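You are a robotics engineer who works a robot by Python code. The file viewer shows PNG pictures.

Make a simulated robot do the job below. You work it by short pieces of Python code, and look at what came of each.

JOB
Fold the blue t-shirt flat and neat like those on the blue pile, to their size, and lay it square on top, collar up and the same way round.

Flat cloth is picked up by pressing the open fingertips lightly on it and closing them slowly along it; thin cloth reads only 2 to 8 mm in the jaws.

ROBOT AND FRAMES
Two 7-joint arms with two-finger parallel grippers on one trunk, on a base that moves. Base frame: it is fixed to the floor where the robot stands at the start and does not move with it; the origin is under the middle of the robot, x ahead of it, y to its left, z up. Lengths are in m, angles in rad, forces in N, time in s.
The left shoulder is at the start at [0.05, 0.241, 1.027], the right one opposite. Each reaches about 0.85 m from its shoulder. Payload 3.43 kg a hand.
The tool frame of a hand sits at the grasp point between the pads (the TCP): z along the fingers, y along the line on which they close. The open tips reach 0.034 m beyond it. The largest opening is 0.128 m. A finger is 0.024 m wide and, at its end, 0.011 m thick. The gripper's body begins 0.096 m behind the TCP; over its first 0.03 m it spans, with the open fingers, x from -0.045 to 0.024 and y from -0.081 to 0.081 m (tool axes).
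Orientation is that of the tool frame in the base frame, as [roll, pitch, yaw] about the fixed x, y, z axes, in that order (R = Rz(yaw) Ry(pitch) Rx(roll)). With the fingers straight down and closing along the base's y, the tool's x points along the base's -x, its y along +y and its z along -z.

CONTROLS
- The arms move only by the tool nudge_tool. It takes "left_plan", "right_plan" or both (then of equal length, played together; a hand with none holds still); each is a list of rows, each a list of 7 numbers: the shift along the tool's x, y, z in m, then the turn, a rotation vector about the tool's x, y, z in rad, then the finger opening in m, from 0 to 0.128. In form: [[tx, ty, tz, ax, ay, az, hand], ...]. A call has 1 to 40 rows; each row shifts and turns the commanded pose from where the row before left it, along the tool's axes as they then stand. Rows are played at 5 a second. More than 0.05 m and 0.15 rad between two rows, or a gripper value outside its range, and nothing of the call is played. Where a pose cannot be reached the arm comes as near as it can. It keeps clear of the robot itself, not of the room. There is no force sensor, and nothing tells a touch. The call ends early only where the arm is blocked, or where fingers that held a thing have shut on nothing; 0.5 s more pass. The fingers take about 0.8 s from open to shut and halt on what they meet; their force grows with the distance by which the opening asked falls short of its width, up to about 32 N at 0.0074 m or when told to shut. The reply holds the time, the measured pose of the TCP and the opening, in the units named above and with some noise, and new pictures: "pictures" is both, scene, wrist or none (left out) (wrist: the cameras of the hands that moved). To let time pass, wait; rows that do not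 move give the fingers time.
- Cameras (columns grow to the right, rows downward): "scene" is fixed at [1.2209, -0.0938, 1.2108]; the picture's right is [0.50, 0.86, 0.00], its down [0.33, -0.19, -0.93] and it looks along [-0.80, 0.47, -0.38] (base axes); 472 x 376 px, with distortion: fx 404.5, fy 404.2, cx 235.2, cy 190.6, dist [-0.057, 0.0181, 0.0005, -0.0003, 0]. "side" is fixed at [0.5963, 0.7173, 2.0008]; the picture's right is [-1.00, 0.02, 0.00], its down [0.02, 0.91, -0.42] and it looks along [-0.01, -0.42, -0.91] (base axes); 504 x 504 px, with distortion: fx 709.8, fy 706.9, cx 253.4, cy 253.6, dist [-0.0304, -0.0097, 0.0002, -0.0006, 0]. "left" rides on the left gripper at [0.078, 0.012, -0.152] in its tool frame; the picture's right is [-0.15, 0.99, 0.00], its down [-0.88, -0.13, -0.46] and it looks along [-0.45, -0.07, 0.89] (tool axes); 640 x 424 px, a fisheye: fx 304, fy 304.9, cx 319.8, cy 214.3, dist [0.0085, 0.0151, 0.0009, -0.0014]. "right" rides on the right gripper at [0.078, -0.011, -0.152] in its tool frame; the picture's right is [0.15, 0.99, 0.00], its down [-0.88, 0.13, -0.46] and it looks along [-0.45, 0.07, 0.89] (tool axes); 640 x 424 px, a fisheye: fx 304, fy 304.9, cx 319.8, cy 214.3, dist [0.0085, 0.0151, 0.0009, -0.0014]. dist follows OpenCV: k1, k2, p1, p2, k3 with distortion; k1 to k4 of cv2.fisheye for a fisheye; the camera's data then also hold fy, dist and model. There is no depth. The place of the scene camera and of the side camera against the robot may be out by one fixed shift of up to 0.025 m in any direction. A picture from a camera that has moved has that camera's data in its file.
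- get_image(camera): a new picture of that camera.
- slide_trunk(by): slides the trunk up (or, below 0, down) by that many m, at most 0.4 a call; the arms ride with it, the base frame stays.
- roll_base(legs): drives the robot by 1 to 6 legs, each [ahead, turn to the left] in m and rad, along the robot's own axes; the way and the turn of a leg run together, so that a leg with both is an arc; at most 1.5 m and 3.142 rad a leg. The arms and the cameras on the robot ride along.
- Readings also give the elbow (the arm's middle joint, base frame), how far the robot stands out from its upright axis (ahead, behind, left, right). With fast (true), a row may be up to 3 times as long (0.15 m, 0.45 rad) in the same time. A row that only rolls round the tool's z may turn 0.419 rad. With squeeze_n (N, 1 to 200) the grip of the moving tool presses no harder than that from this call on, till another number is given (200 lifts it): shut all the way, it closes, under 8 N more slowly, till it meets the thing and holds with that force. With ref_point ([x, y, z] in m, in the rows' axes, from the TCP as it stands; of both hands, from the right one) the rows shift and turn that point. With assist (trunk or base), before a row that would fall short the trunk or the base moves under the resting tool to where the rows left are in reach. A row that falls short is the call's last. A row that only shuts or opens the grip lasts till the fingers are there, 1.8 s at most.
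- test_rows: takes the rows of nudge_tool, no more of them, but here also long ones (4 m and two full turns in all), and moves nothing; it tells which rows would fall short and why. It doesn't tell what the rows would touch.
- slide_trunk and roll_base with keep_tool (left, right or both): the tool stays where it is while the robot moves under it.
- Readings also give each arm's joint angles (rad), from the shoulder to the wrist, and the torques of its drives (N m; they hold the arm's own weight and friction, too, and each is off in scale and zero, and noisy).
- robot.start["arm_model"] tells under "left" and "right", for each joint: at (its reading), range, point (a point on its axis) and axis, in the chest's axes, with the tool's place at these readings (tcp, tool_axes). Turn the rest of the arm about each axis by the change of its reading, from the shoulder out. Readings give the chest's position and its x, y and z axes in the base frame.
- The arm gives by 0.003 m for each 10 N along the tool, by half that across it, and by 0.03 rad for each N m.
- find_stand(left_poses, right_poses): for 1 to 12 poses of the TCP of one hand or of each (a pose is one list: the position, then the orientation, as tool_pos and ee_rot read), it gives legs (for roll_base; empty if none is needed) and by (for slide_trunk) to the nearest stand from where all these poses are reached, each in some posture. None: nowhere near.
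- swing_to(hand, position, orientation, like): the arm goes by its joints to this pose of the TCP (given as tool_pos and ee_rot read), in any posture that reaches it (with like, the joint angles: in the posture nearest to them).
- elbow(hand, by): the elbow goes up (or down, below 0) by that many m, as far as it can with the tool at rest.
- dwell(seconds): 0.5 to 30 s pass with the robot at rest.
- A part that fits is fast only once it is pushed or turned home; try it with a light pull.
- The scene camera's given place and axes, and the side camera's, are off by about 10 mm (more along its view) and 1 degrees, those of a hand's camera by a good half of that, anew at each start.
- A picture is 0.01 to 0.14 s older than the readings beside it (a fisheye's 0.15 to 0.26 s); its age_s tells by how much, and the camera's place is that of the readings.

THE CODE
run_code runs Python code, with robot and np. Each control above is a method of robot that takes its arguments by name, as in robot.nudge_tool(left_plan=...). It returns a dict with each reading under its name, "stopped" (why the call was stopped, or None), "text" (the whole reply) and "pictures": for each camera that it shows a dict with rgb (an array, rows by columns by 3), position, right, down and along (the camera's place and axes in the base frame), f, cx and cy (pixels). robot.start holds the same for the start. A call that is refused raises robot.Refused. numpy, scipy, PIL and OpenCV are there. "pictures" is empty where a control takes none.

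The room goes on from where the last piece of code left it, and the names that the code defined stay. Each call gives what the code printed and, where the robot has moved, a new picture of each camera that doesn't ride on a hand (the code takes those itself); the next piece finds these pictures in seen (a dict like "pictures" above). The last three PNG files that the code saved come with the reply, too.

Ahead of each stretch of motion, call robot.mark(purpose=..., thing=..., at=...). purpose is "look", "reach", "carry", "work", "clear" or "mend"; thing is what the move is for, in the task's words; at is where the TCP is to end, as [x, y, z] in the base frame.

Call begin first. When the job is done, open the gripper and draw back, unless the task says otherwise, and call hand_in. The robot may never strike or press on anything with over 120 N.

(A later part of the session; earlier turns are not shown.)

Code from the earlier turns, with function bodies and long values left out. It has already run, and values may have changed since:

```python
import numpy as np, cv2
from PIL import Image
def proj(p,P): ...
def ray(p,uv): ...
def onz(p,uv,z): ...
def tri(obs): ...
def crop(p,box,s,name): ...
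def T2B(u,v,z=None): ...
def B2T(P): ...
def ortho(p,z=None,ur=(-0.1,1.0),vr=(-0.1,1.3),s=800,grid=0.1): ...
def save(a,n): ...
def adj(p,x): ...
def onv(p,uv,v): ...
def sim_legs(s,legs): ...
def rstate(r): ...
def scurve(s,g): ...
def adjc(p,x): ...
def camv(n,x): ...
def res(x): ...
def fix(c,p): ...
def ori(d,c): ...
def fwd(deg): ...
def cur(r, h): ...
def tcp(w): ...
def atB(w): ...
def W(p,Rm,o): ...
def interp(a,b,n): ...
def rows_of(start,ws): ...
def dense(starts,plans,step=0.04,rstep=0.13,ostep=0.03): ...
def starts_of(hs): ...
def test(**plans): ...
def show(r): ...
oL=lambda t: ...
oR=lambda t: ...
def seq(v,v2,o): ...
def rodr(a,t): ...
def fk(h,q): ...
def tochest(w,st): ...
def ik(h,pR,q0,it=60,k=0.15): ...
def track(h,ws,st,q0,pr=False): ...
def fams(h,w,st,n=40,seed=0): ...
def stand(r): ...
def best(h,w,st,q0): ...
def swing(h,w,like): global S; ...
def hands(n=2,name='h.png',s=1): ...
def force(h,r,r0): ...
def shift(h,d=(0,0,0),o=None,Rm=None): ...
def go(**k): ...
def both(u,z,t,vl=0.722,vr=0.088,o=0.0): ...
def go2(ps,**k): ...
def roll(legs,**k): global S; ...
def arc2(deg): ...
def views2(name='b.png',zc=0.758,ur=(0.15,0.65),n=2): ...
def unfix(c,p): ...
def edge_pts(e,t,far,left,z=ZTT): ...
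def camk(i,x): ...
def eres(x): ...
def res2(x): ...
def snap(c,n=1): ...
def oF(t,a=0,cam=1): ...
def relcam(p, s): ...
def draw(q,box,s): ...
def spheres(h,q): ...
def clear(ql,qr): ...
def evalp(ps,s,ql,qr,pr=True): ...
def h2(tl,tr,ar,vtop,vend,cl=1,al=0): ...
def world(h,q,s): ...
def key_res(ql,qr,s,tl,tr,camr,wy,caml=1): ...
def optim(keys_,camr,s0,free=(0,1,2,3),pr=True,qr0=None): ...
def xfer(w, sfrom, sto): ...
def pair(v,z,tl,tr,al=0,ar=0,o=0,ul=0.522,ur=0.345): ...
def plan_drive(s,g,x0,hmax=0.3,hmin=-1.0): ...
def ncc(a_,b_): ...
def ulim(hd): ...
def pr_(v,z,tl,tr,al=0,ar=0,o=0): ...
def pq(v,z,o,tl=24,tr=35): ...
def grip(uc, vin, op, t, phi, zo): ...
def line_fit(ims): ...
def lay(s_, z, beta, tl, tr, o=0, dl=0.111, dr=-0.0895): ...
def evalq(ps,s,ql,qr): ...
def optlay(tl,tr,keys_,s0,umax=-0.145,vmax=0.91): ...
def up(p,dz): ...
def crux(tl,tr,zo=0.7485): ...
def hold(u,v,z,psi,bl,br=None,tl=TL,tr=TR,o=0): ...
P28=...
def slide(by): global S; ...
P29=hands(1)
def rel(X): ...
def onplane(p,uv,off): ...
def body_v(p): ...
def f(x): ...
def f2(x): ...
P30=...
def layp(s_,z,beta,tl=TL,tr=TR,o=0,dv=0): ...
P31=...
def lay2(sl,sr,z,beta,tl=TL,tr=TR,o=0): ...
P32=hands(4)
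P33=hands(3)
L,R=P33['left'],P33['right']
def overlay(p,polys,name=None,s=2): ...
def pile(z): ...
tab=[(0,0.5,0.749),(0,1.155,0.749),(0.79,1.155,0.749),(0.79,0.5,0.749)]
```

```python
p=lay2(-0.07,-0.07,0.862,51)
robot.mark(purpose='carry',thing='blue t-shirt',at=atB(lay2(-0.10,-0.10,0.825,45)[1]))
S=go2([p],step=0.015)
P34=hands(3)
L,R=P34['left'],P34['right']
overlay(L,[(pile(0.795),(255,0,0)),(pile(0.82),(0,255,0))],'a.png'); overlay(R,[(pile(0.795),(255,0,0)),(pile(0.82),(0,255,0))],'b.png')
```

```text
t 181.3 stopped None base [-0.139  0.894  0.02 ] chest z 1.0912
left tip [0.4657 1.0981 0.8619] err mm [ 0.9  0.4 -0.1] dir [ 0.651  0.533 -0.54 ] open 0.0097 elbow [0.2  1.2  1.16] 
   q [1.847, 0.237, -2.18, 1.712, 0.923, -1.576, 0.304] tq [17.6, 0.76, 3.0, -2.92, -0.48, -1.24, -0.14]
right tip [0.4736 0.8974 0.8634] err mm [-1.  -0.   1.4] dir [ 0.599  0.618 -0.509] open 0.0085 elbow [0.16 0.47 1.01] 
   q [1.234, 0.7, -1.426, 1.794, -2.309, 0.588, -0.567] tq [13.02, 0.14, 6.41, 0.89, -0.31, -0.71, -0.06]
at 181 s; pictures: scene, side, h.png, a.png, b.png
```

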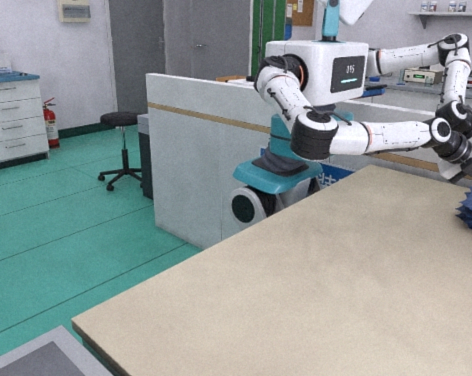

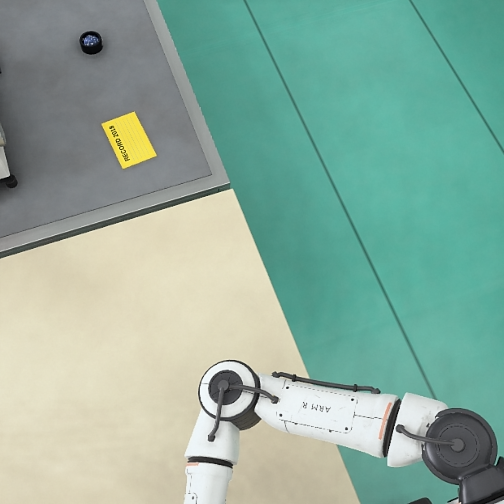

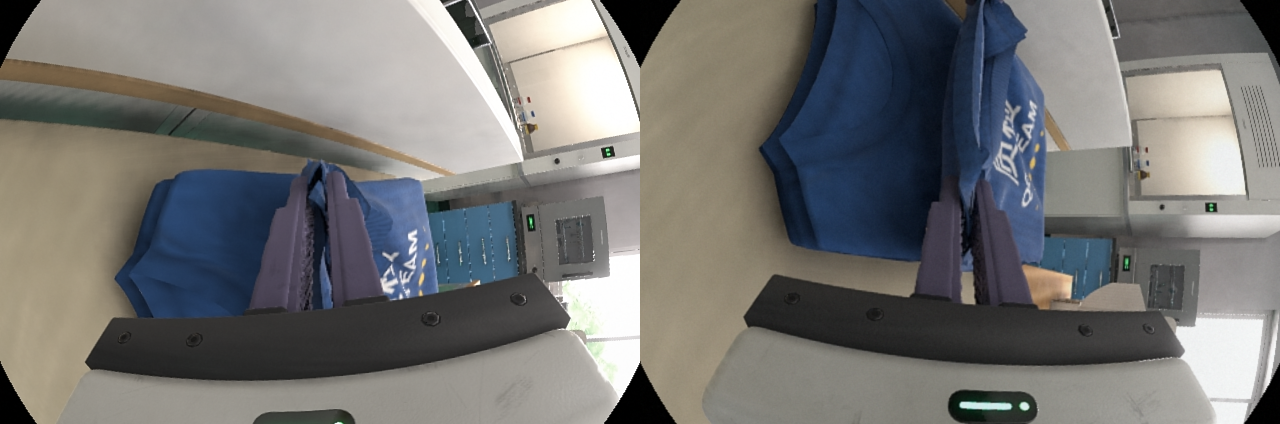

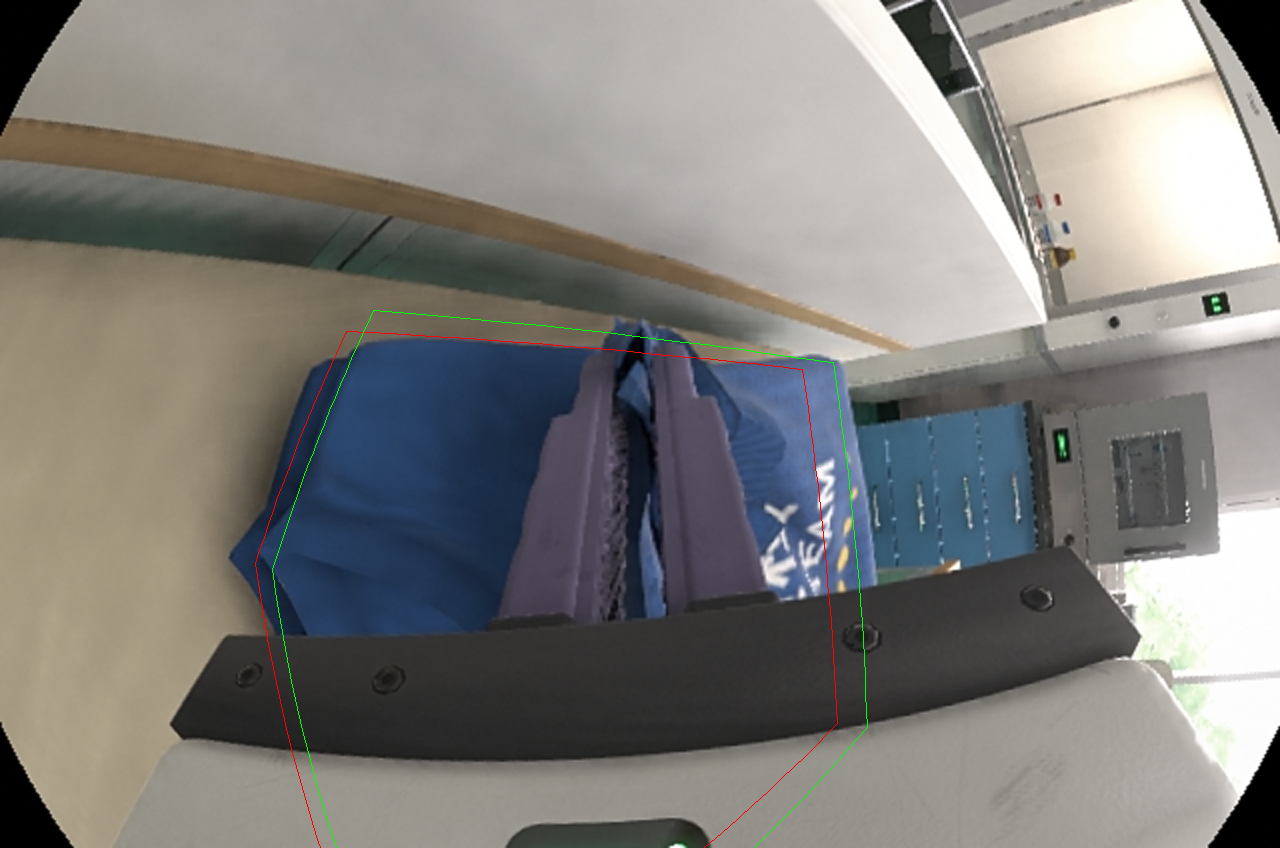

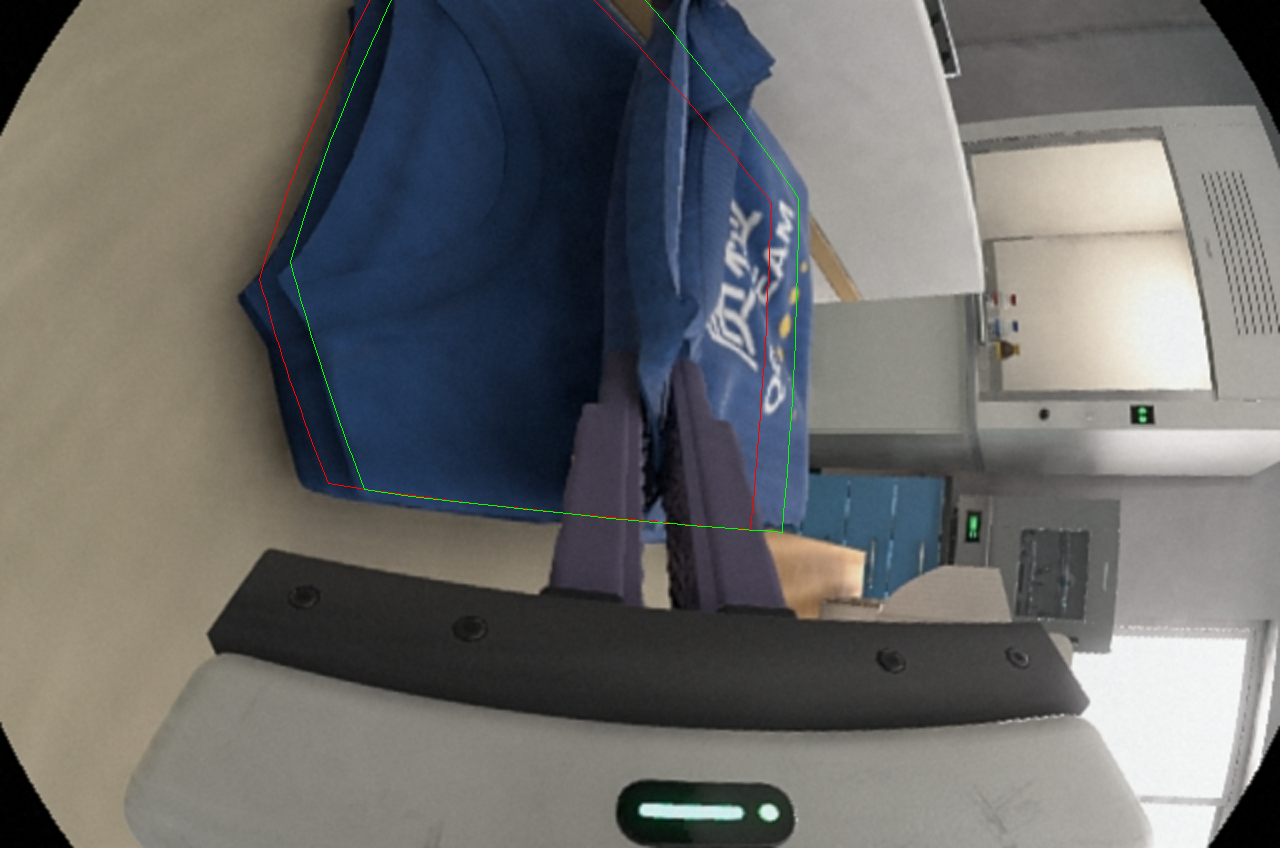

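```python
crop(L,(370,160,450,310),6,'a.png'); crop(R,(340,80,430,280),5,'b.png')
def cr(p,box,s):
    crop(p,box,s,'tmp_.png'); a=np.array(Image.open('tmp_.png')); import os; os.remove('tmp_.png'); return a
def br(p,g=2.0):
    q=dict(p); q['rgb']=np.clip(255*(p['rgb']/255.)**(1/g),0,255).astype(np.uint8); return q
save(np.vstack([np.hstack([cr(br(P33['right']),(30,90,110,170),6),cr(br(P34['right']),(105,110,185,190),6)]),np.hstack([cr(br(P33['left']),(25,240,105,320),6),cr(br(P34['left']),(105,240,185,320),6)])]),'c.png')
```

```text
at 181 s; pictures: a.png, b.png, c.png
```

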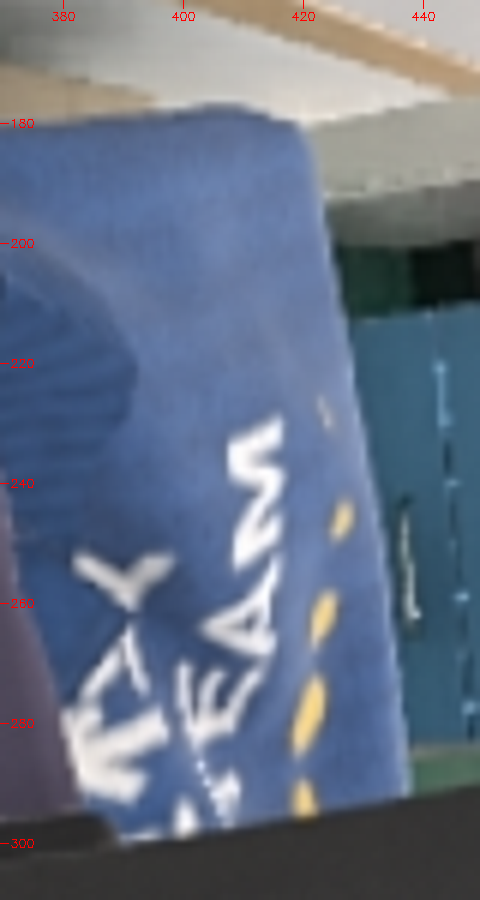

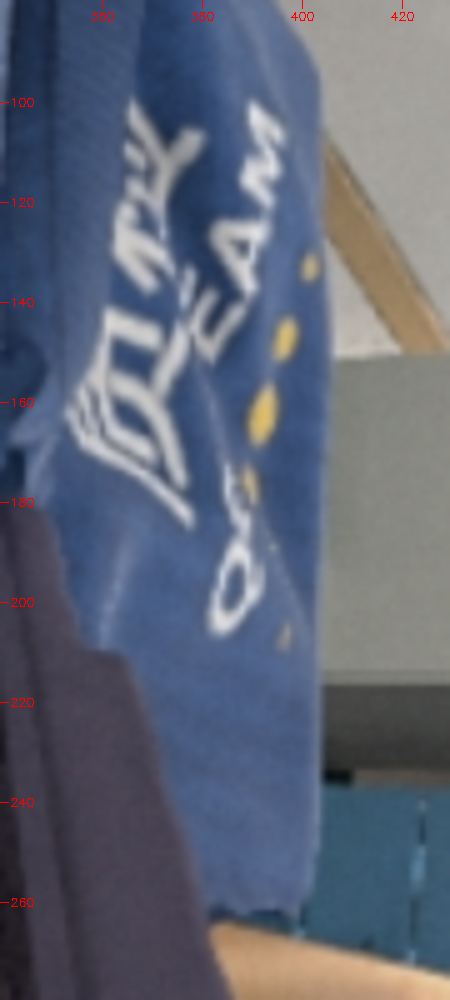

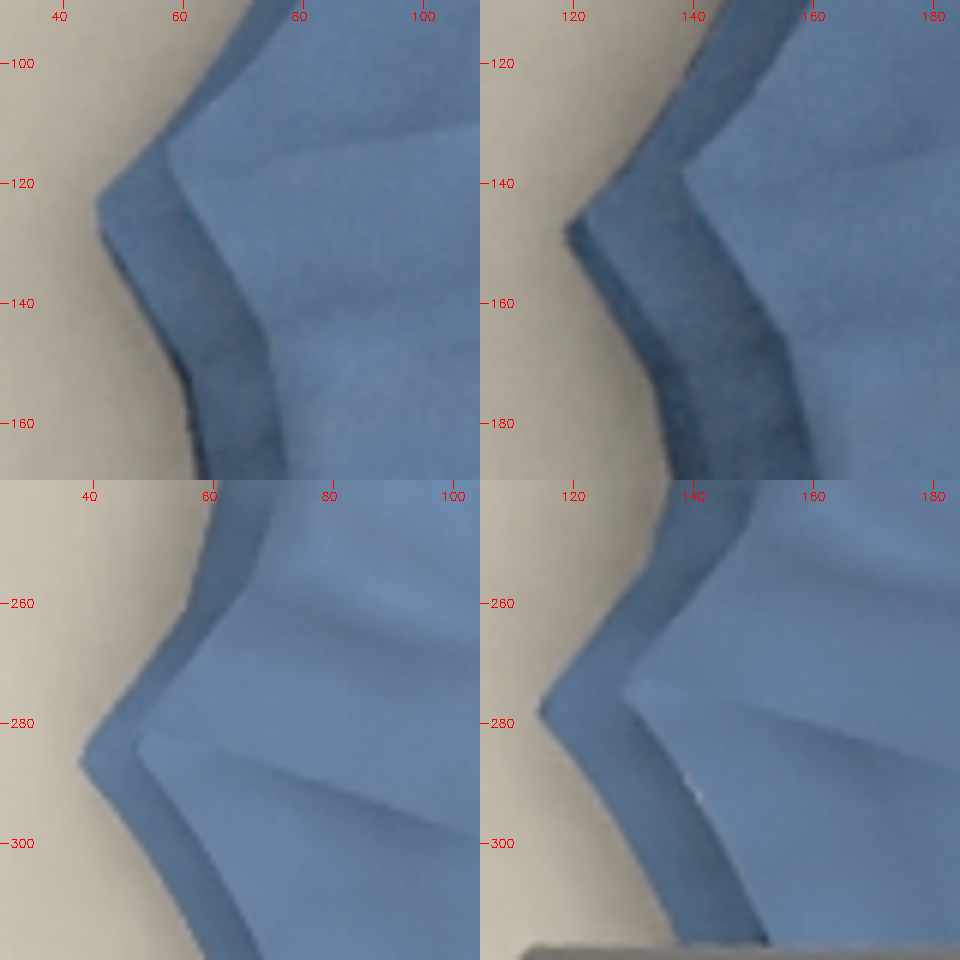

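```python
def T(nm,obs):
    X,r=tri(obs); print(nm,np.round(B2T(X),4),r); return B2T(X)
T('dot',[(L,(421,278)),(R,(392,162.5))])
T('dot2',[(L,(423.3,262)),(R,(396.5,147))])
T('dot3',[(L,(426.5,246)),(R,(401.5,133))])
T('M',[(L,(416,229.5)),(R,(396,103))])
T('char',[(L,(398,252.5)),(R,(380,106.5))])
T('corner',[(L,(420,181)),(R,(403,94))])
T('tipR top',[(P33['right'],(57,114)),(R,(138,138))])
T('tipR 2',[(P33['right'],(45.5,124)),(R,(122,145))])
T('tipL top',[(P33['left'],(46.5,283)),(L,(128,274))])
T('tipL 2',[(P33['left'],(37.5,286.5)),(L,(114,278))])
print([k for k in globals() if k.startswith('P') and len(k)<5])
```

```text
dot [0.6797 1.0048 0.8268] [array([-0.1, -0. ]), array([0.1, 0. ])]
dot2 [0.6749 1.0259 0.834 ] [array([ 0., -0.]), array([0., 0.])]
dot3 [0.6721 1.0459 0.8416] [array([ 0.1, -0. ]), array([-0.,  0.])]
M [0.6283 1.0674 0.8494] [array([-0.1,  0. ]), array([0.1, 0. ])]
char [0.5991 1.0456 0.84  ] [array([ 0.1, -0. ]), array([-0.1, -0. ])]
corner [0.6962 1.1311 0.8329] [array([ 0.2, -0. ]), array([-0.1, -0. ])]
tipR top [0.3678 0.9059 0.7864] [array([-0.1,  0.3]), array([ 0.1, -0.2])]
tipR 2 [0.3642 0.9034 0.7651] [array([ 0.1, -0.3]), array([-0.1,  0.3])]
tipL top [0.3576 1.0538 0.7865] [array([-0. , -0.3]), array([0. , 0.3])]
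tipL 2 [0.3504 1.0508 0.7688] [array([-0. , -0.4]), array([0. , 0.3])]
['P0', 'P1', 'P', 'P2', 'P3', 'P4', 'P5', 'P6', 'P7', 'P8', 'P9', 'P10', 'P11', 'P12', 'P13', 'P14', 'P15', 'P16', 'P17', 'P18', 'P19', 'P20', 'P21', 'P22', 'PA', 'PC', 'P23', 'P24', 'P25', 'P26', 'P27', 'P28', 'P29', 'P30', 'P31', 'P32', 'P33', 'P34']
at 181 s; pictures: none, as the robot has not moved
```

```python
for i in range(35):
    P_=globals().get('P%d'%i)
    if isinstance(P_,dict):
        if 'rgb' in P_: print(i,np.round(B2T(P_['position']),2))
        else: print(i,{k:np.round(B2T(v['position']),2).tolist() for k,v in P_.items() if isinstance(v,dict) and 'position' in v})
for z in (0.81,0.82,0.83,0.84):
    print(z,np.round(B2T(onz(R,(401,261),z)),3),np.round(B2T(onz(R,(397,207),z)),3),np.round(B2T(onz(R,(383,206),z)),3),np.round(B2T(onz(R,(377,184),z)),3))
save(np.hstack([ortho(br(L,1.5),z=0.83,ur=(0.3,0.85),vr=(0.8,1.2),s=1300,grid=0.05),ortho(br(R,1.5),z=0.83,ur=(0.3,0.85),vr=(0.8,1.2),s=1300,grid=0.05)]),'a.png')
```

```text
0 {'left': [-0.19, 0.52, 1.24], 'right': [-0.33, 0.13, 1.22], 'scene': [0.59, -0.26, 1.21], 'side': [0.24, 0.71, 2.0]}
1 {'left': [0.02, 0.8, 1.24], 'right': [0.01, 0.38, 1.22], 'scene': [0.58, -0.22, 1.21], 'side': [0.23, 0.72, 2.0]}
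2 {'left': [0.27, 0.78, 0.96], 'right': [0.25, 0.15, 0.96]}
3 {'left': [0.27, 0.78, 0.94], 'right': [0.24, 0.15, 0.94]}
4 {'left': [0.13, 0.8, 1.23], 'right': [0.1, 0.17, 1.22]}
5 {'left': [-0.2, 0.8, 1.35], 'right': [-0.21, 0.17, 1.33]}
6 {'left': [0.23, 0.8, 0.96], 'right': [0.21, 0.17, 0.95]}
7 {'left': [0.41, 0.8, 0.96], 'right': [0.39, 0.17, 0.95]}
8 {'left': [0.4, 0.8, 1.01], 'right': [0.38, 0.17, 1.0]}
9 {'left': [0.23, 0.79, 0.96], 'right': [0.1, 0.32, 0.97]}
10 {'left': [0.26, 0.8, 0.94], 'right': [0.12, 0.32, 0.94]}
11 {'left': [0.34, 0.8, 0.96], 'right': [0.37, 0.32, 0.99], 'side': [0.22, 0.72, 2.0], 'scene': [0.58, -0.22, 1.21]}
12 {'left': [0.35, 0.8, 0.95], 'right': [0.38, 0.32, 0.95], 'side': [0.22, 0.72, 2.0], 'scene': [0.58, -0.22, 1.21]}
13 {'right': [0.32, 0.25, 1.11], 'side': [0.22, 0.72, 2.0], 'scene': [0.58, -0.22, 1.21], 'left': [0.32, 0.78, 1.11]}
14 {'left': [0.51, 0.68, 1.12], 'right': [0.28, 0.71, 1.12]}
15 {'left': [0.52, 0.69, 0.98], 'right': [0.3, 0.72, 0.98]}
16 {'left': [0.52, 0.67, 0.96], 'right': [0.29, 0.7, 0.96]}
17 {'left': [0.52, 0.75, 1.11], 'right': [0.28, 0.76, 1.11]}
18 {'left': [0.51, 0.82, 1.25], 'right': [0.26, 0.79, 1.24]}
19 {'left': [0.5, 0.6, 1.13], 'right': [0.26, 0.6, 1.13]}
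20 {'left': [0.52, 0.5, 1.11], 'right': [0.29, 0.52, 1.11]}
21 {'left': [0.51, 0.42, 0.97], 'right': [0.3, 0.44, 0.98]}
22 {'left': [0.48, 0.35, 1.0], 'right': [0.27, 0.38, 1.0], 'side': [0.22, 0.72, 2.0], 'scene': [0.58, -0.22, 1.21]}
23 {'left': [0.52, 0.38, 1.0], 'right': [0.29, 0.41, 1.01]}
24 {'left': [0.52, 0.38, 0.96], 'right': [0.29, 0.41, 0.97]}
25 {'left': [0.51, 0.4, 0.96], 'right': [0.29, 0.42, 0.96]}
26 {'left': [0.52, 0.4, 1.0], 'right': [0.29, 0.42, 1.01]}
27 {'right': [0.29, 0.4, 0.97]}
28 {'left': [0.51, 0.45, 1.18], 'right': [0.29, 0.44, 1.18]}
29 {'left': [0.16, 0.5, 1.28], 'right': [-0.02, 0.37, 1.26]}
30 {'left': [0.24, 1.05, 1.28], 'right': [0.23, 0.83, 1.26]}
31 {'left': [0.53, 1.1, 1.13], 'right': [0.52, 0.87, 1.11]}
32 {'left': [0.36, 1.07, 1.01], 'right': [0.35, 0.84, 0.99]}
33 {'left': [0.36, 1.07, 1.01], 'right': [0.35, 0.84, 0.99]}
34 {'left': [0.32, 1.07, 0.99], 'right': [0.31, 0.84, 0.98]}
0.81 [0.798 0.878 0.81 ] [0.755 0.96  0.81 ] [0.698 0.947 0.81 ] [0.671 0.971 0.81 ]
0.82 [0.769 0.876 0.82 ] [0.729 0.953 0.82 ] [0.675 0.941 0.82 ] [0.65  0.963 0.82 ]
0.83 [0.74  0.874 0.83 ] [0.703 0.946 0.83 ] [0.652 0.934 0.83 ] [0.628 0.956 0.83 ]
0.84 [0.712 0.872 0.84 ] [0.676 0.939 0.84 ] [0.629 0.928 0.84 ] [0.607 0.948 0.84 ]
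at 181 s; pictures: a.png
```

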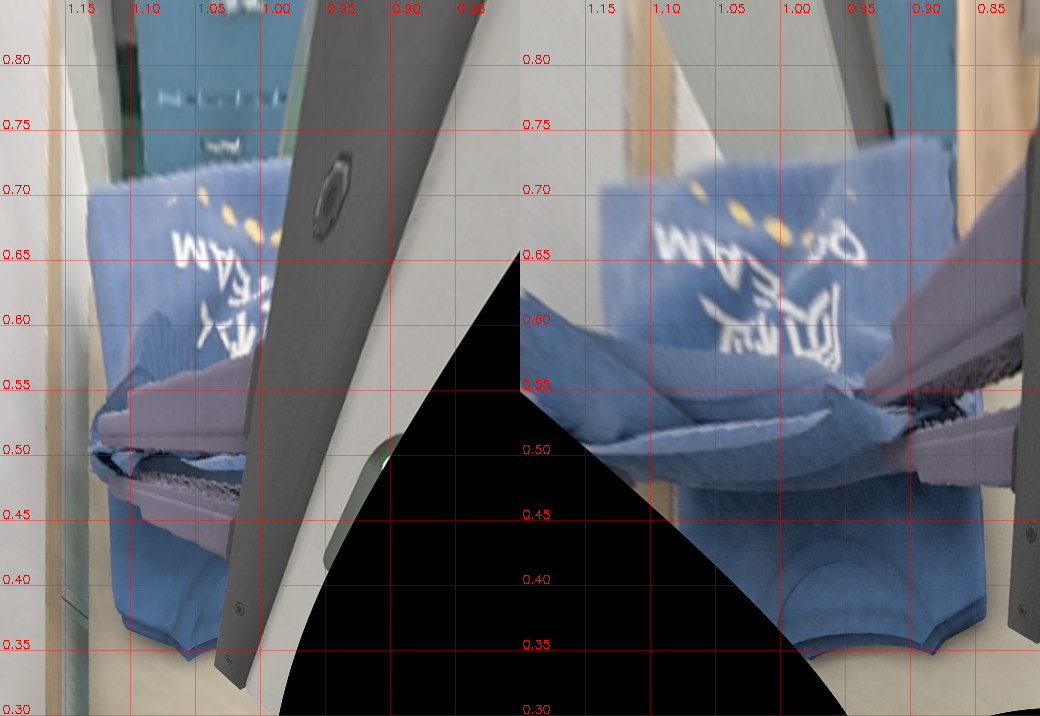

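```python
save(np.vstack([np.hstack([br(P_['left'],1.6)['rgb'],br(P_['right'],1.6)['rgb']]) for P_ in (P28,P29)]),'a.png')
save(np.vstack([np.hstack([br(P_['left'],1.6)['rgb'],br(P_['right'],1.6)['rgb']]) for P_ in (P30,P31)]),'b.png')
Rn=snap('right',8)
crop(br(Rn,1.8),(270,0,430,290),4,'c.png')
```

```text
at 181 s; pictures: a.png, b.png, c.png
```

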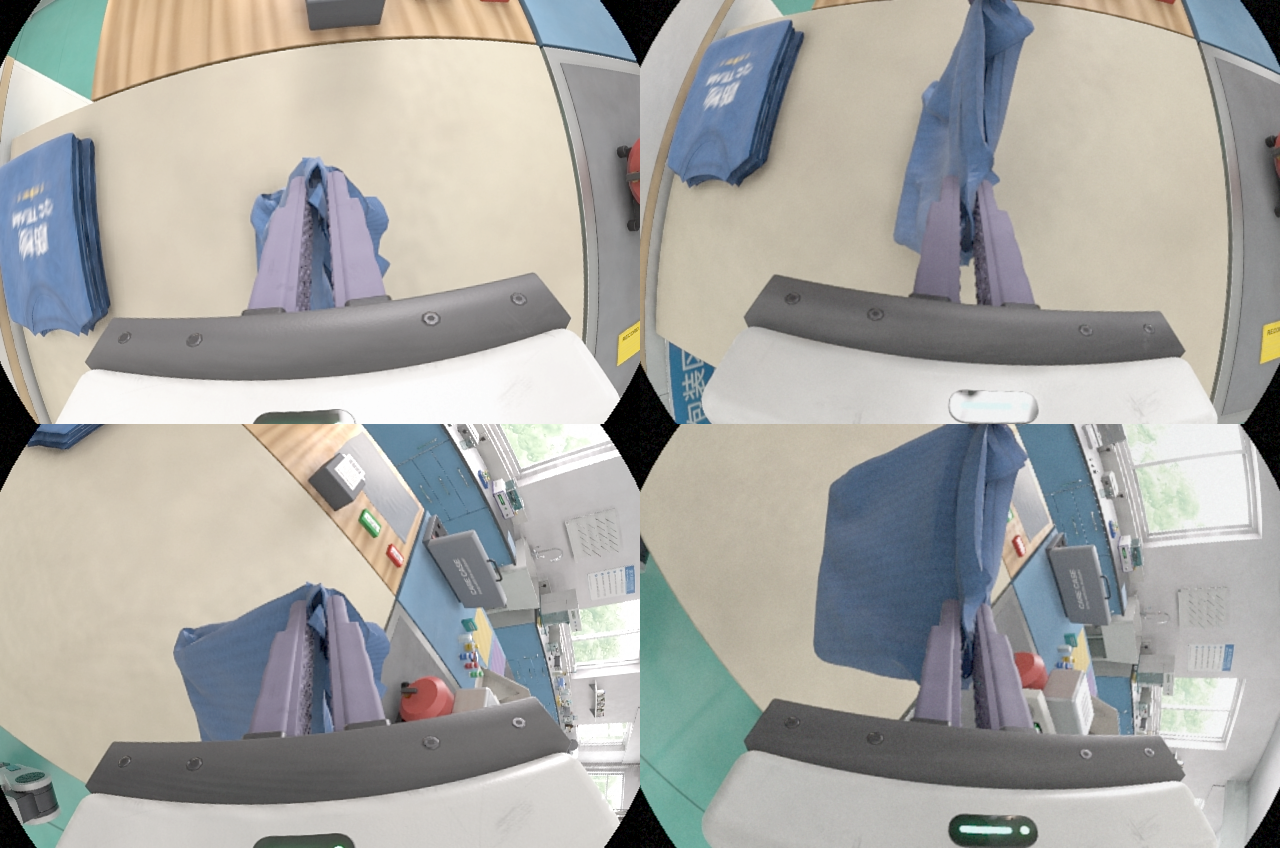

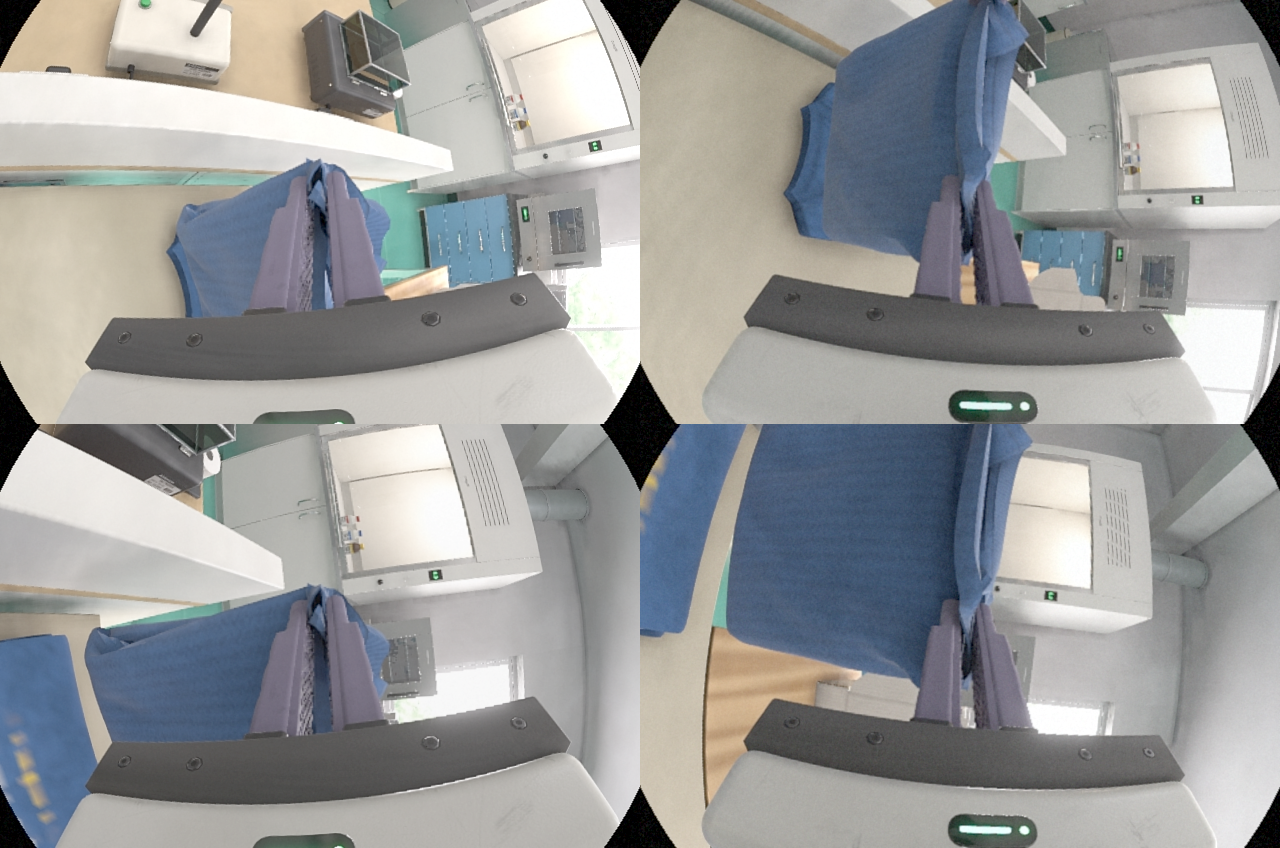

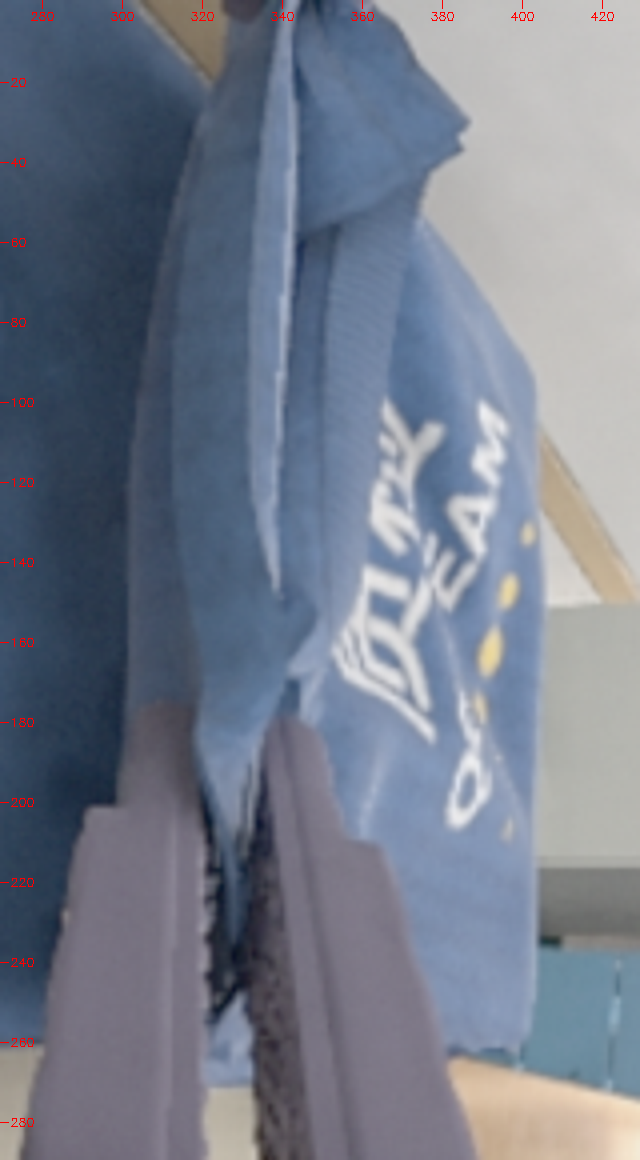

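```python
p=lay2(-0.091,-0.113,0.842,48)
r=test(left=[p[0]],right=[p[1]]); print(r['text'][:200])
if 'every row' in r['text']:
    S=go2([p],step=0.012)
    P35=hands(4)
    L,R=P35['left'],P35['right']
    save(np.hstack([cr(br(L,1.3),(360,150,470,310),5),cr(br(R,1.3),(330,80,460,280),4)]),'a.png')
    save(np.hstack([ortho(br(L,1.5),z=0.825,ur=(0.3,0.85),vr=(0.8,1.2),s=1300,grid=0.05),ortho(br(R,1.5),z=0.825,ur=(0.3,0.85),vr=(0.8,1.2),s=1300,grid=0.05)]),'b.png')
```

```text
every row is in reach
every row is in reach
t 182.6 stopped None base [-0.139  0.894  0.02 ] chest z 1.0912
left tip [0.4453 1.0969 0.8419] err mm [ 1.5  0.2 -0.1] dir [ 0.619  0.53  -0.58 ] open 0.0097 elbow [0.2  1.2  1.16] 
   q [1.82, 0.246, -2.173, 1.749, 0.948, -1.588, 0.311] tq [17.24, 0.89, 3.19, -1.94, -0.41, -1.22, -0.16]
right tip [0.4315 0.8952 0.8432] err mm [-0.2 -0.1  1.2] dir [ 0.574  0.616 -0.539] open 0.0085 elbow [0.14 0.46 1.  ] 
   q [1.159, 0.749, -1.407, 1.927, -2.395, 0.653, -0.478] tq [11.85, 0.81, 5.89, 1.28, -0.3, -0.57, -0.06]
at 184 s; pictures: scene, side, h.png, a.png, b.png
```

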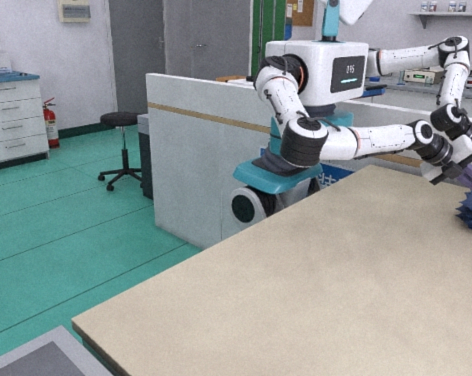

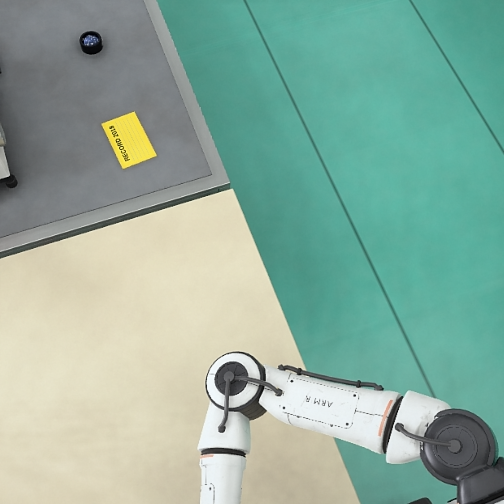

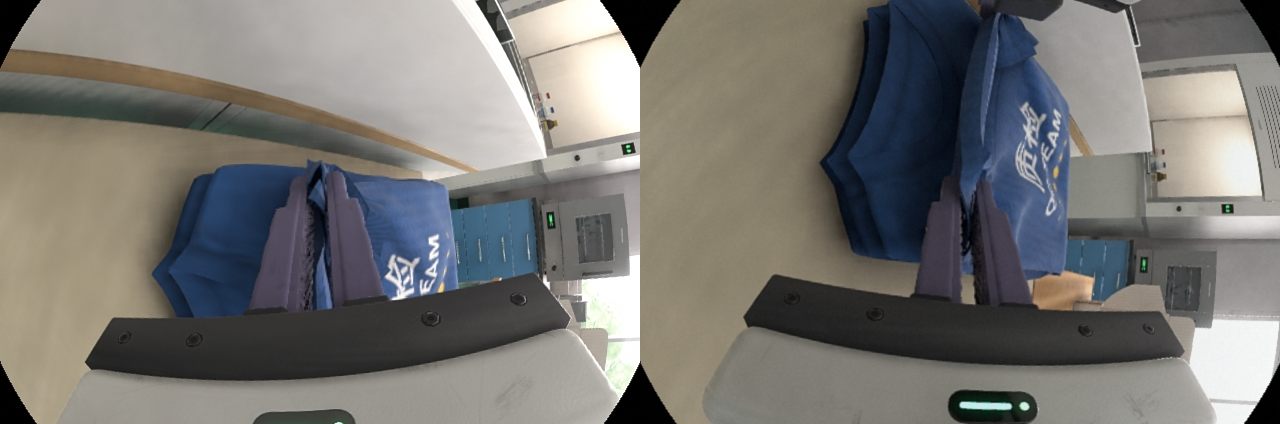

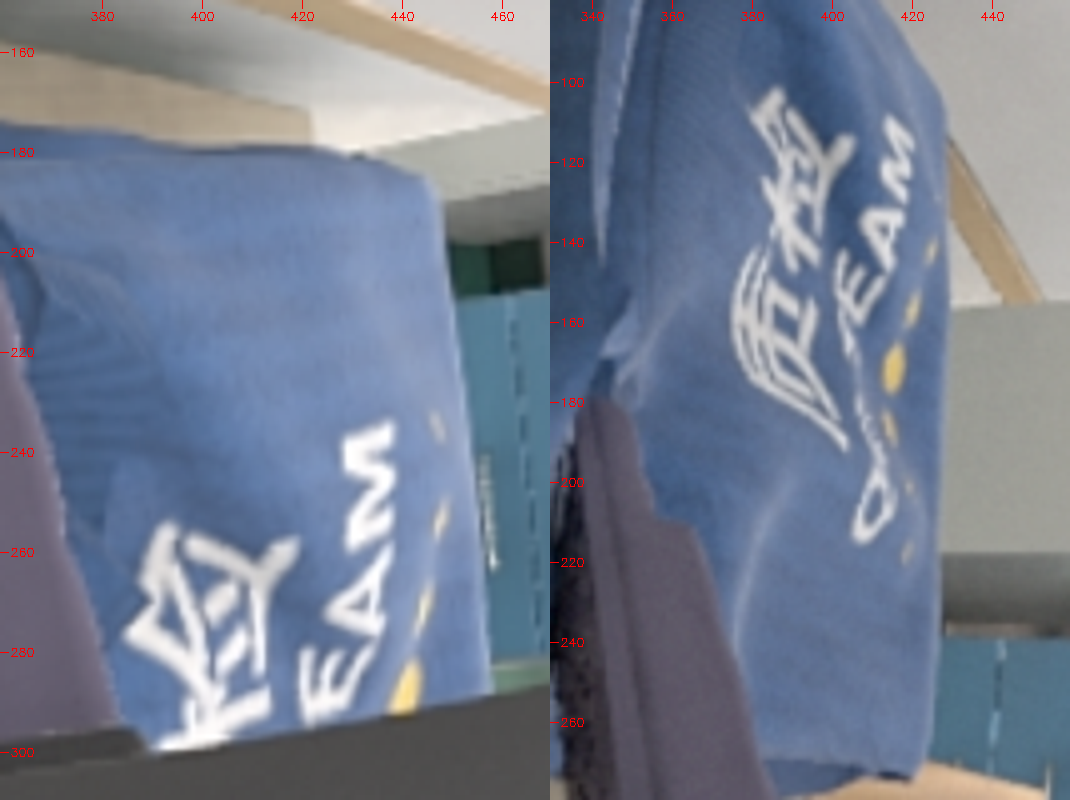

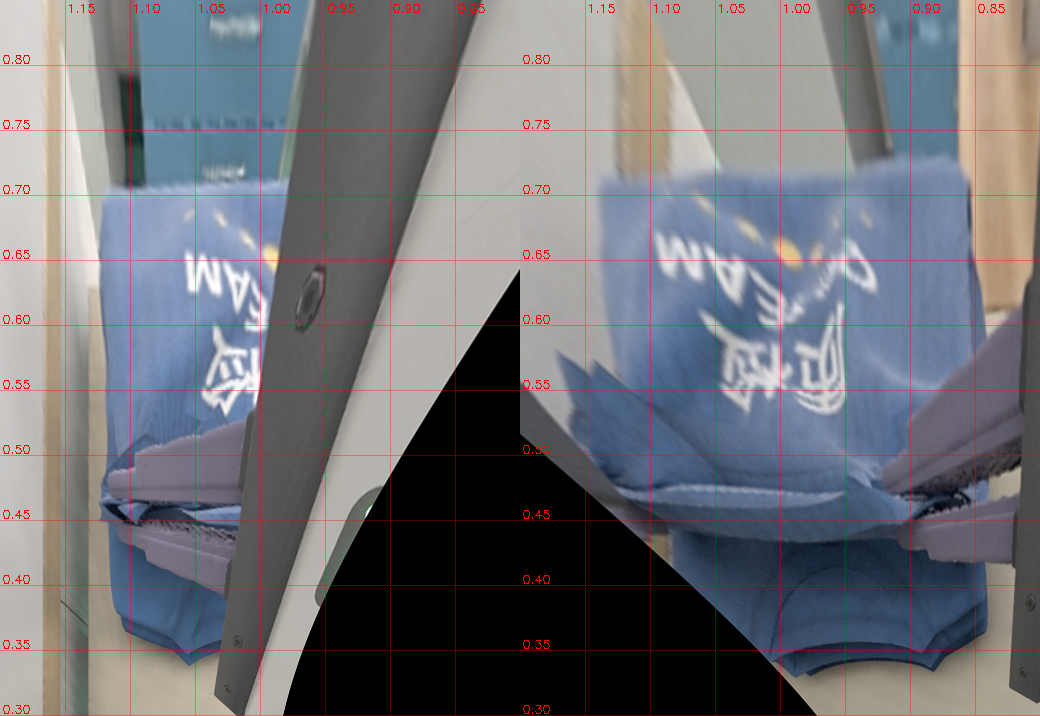

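```python
T('dot',[(L,(440.5,287.5)),(R,(415.3,171.5))])
T('dot2',[(L,(444.5,270)),(R,(420,156.5))])
T('dot3',[(L,(447.8,253.5)),(R,(424.8,142))])
T('M',[(L,(438,234.5)),(R,(420,112))])
T('M2',[(L,(429,237)),(R,(414,108.5))])
T('char',[(L,(419,257)),(R,(404.5,113.5))])
T('char top',[(L,(394.5,254)),(R,(387,102))])
T('corner',[(L,(446,187)),(R,(428,106))])
for z in (0.81,0.82,0.83): print(z,np.round(B2T(onz(R,(423,270),z)),3),np.round(B2T(onz(R,(387,268),z)),3))
crop(br(R,1.6),(290,0,430,140),7,'a.png')
crop(br(L,1.6),(270,140,420,320),6,'b.png')
```

```text
dot [0.6498 0.9923 0.8262] [array([0.5, 0. ]), array([-0.4, -0.1])]
dot2 [0.6489 1.0139 0.833 ] [array([0.2, 0. ]), array([-0.2, -0. ])]
dot3 [0.6451 1.0339 0.8407] [array([0.4, 0. ]), array([-0.3, -0. ])]
M [0.6049 1.0582 0.8476] [array([0.1, 0. ]), array([-0.1,  0. ])]
M2 [0.5922 1.0568 0.8434] [array([0.5, 0. ]), array([-0.4, -0.1])]
char [0.5734 1.0388 0.8388] [array([-0.1,  0. ]), array([0.1, 0. ])]
char top [0.5513 1.0449 0.8248] [array([0.2, 0. ]), array([-0.2, -0. ])]
corner [0.6784 1.1157 0.8345] [array([0.4, 0. ]), array([-0.3, -0. ])]
0.81 [0.77  0.865 0.81 ] [0.621 0.856 0.81 ]
0.82 [0.739 0.863 0.82 ] [0.599 0.855 0.82 ]
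0.83 [0.707 0.861 0.83 ] [0.577 0.854 0.83 ]
at 184 s; pictures: a.png, b.png
```

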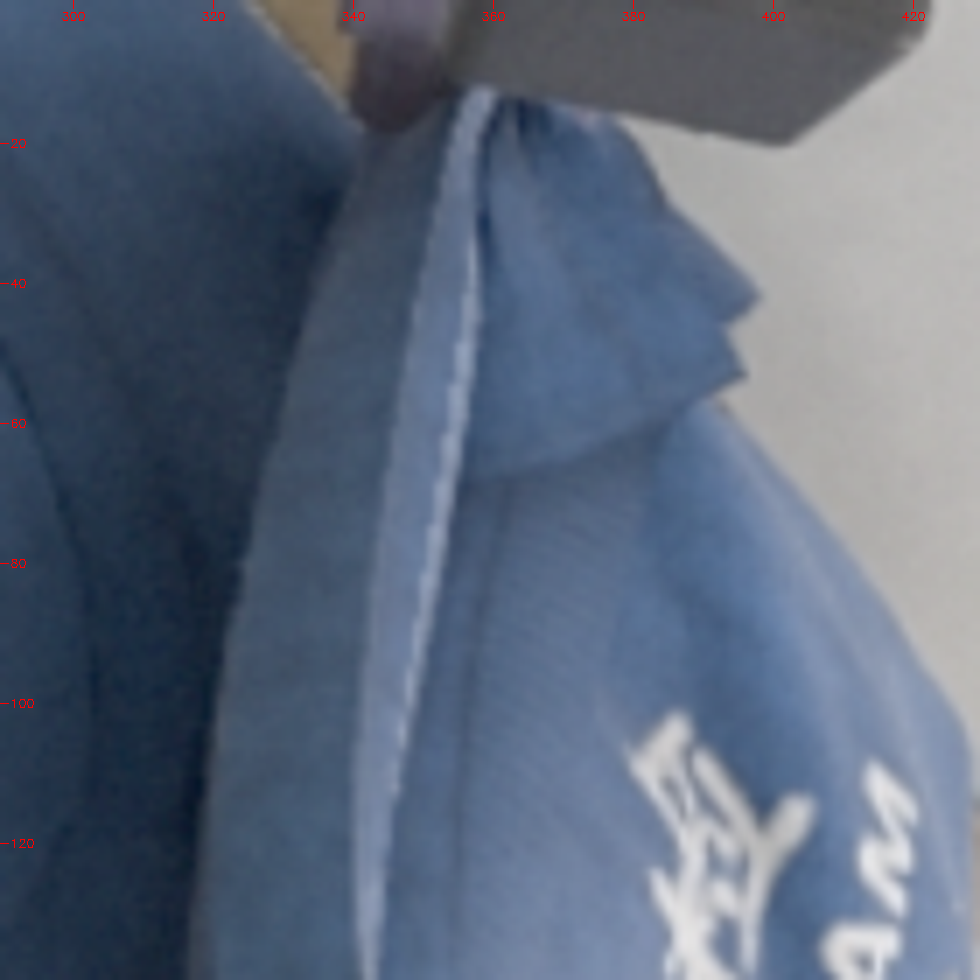

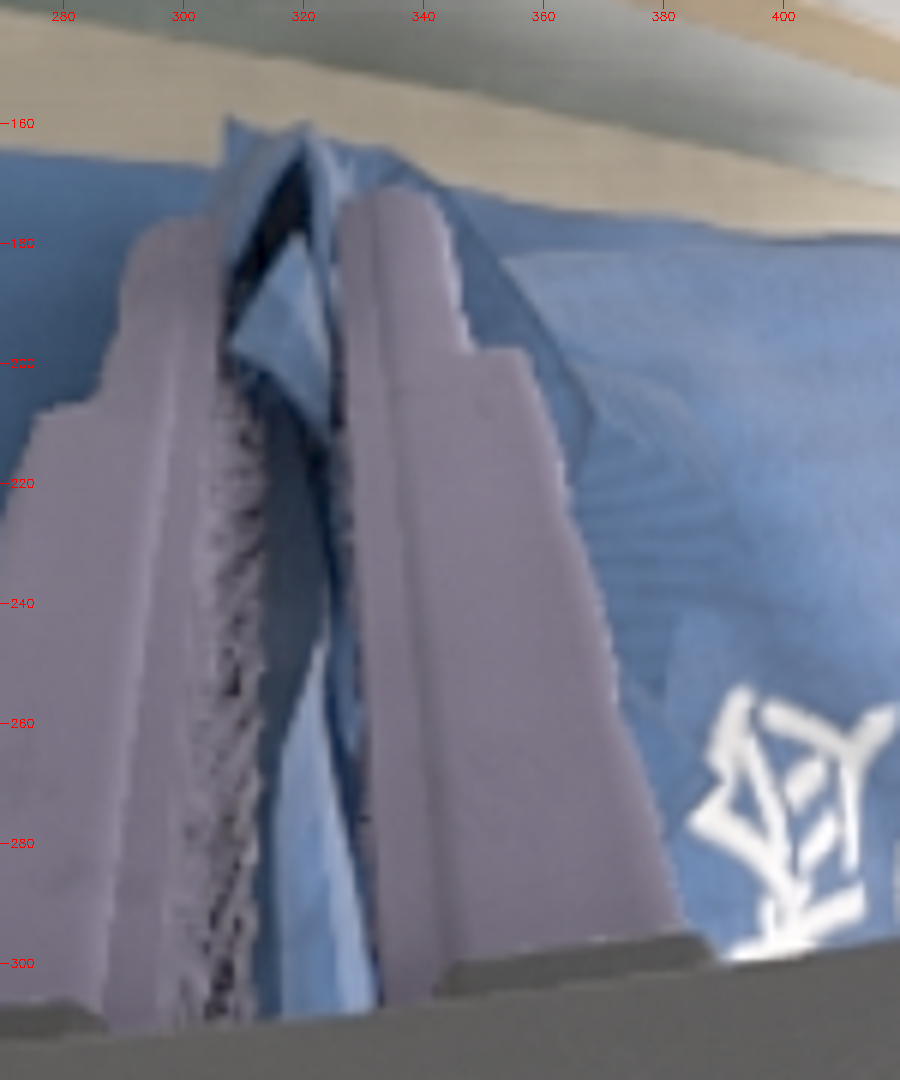

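```python
p1=lay2(-0.094,-0.121,0.818,46)
p2=lay2(-0.094,-0.121,0.824,46,o=0.028)
p3=lay2(-0.135,-0.165,0.824,46,o=0.028)
p4=lay2(-0.165,-0.195,0.85,44,o=0.028)
ps=[p1,p2,p3,p4]
r=test(left=[p[0] for p in ps],right=[p[1] for p in ps]); print(r['text'][:300])
if 'every row' in r['text']:
    robot.mark(purpose='carry',thing='blue t-shirt',at=atB(p1[1]))
    S=go2([p1],step=0.012)
    P36=hands(2,'a.png')
    robot.mark(purpose='clear',thing='blue t-shirt',at=atB(p4[1]))
    S=go2([p2,p3,p4],step=0.012,ostep=0.03)
    P37=hands(4)
```

```text
every row is in reach
every row is in reach
t 185.3 stopped None base [-0.139  0.894  0.02 ] chest z 1.0912
left tip [0.4422 1.0968 0.8235] err mm [1.4 0.2 5.5] dir [ 0.606  0.536 -0.588] open 0.0103 elbow [0.21 1.19 1.15] 
   q [1.794, 0.222, -2.201, 1.723, 0.951, -1.569, 0.323] tq [11.58, 0.47, 2.01, -1.35, 0.62, 1.02, -0.22]
right tip [0.4236 0.8954 0.8238] err mm [-0.1  0.5  5.8] dir [ 0.561  0.62  -0.549] open 0.0088 elbow [0.14 0.46 0.99] 
   q [1.141, 0.75, -1.442, 1.918, -2.417, 0.62, -0.45] tq [8.38, 1.89, 2.54, 1.22, 0.39, 0.77, 0.07]
t 188.4 stopped None base [-0.139  0.894  0.02 ] chest z 1.0911
left tip [0.371  1.0934 0.8495] err mm [ 1.1  0.3 -0.5] dir [ 0.581  0.528 -0.619] open 0.0283 elbow [0.2  1.21 1.17] 
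   q [1.878, 0.272, -2.14, 1.997, 1.052, -1.705, 0.426] tq [14.85, -0.43, 2.92, -1.93, -0.5, -1.19, -0.06]
right tip [0.3491 0.8908 0.8514] err mm [-0.6 -0.5  1.4] dir [ 0.535  0.614 -0.58 ] open 0.0278 elbow [0.12 0.44 1.  ] 
   q [1.115, 0.848, -1.375, 2.218, -2.461, 0.819, -0.316] tq [9.84, 1.08, 5.65, 2.0, -0.6, -0.65, -0.09]
at 189 s; pictures: scene, side, a.png, h.png
```

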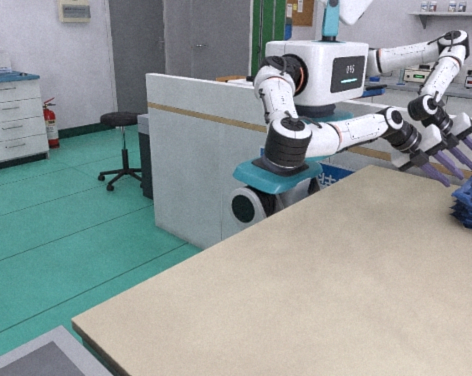

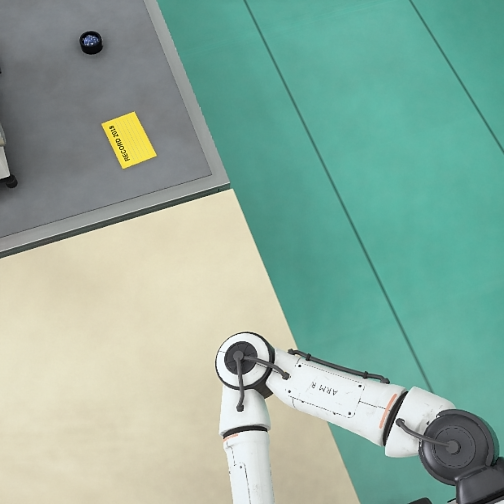

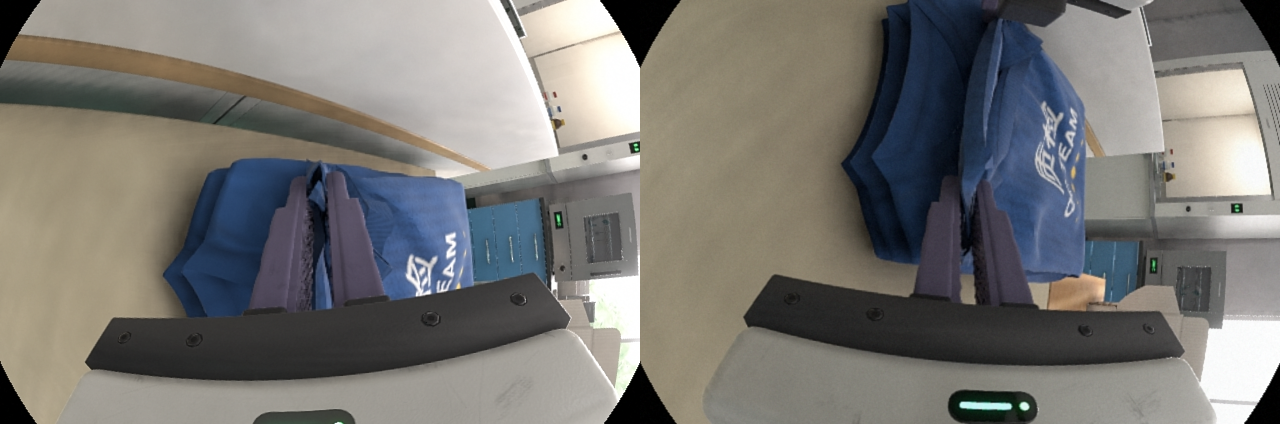

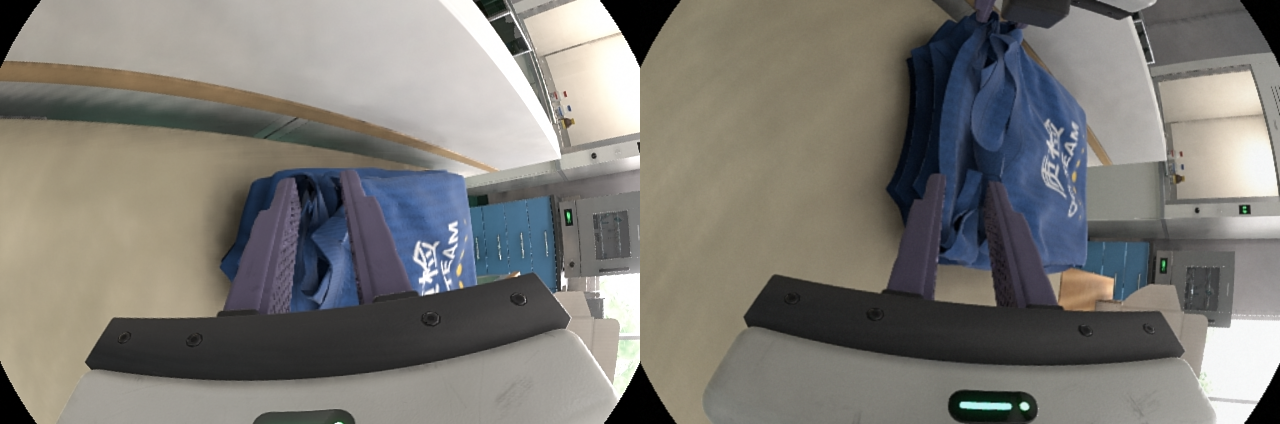

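```python
L,R=snap('left',8),snap('right',8); P37={'left':L,'right':R}
crop(br(L,1.8),(210,150,400,330),6,'a.png')
crop(br(R,1.8),(240,0,460,290),4,'b.png')
sc=snap('scene',8); crop(br(sc,1.6),(410,140,472,240),10,'c.png')
```

```text
at 189 s; pictures: a.png, b.png, c.png
```

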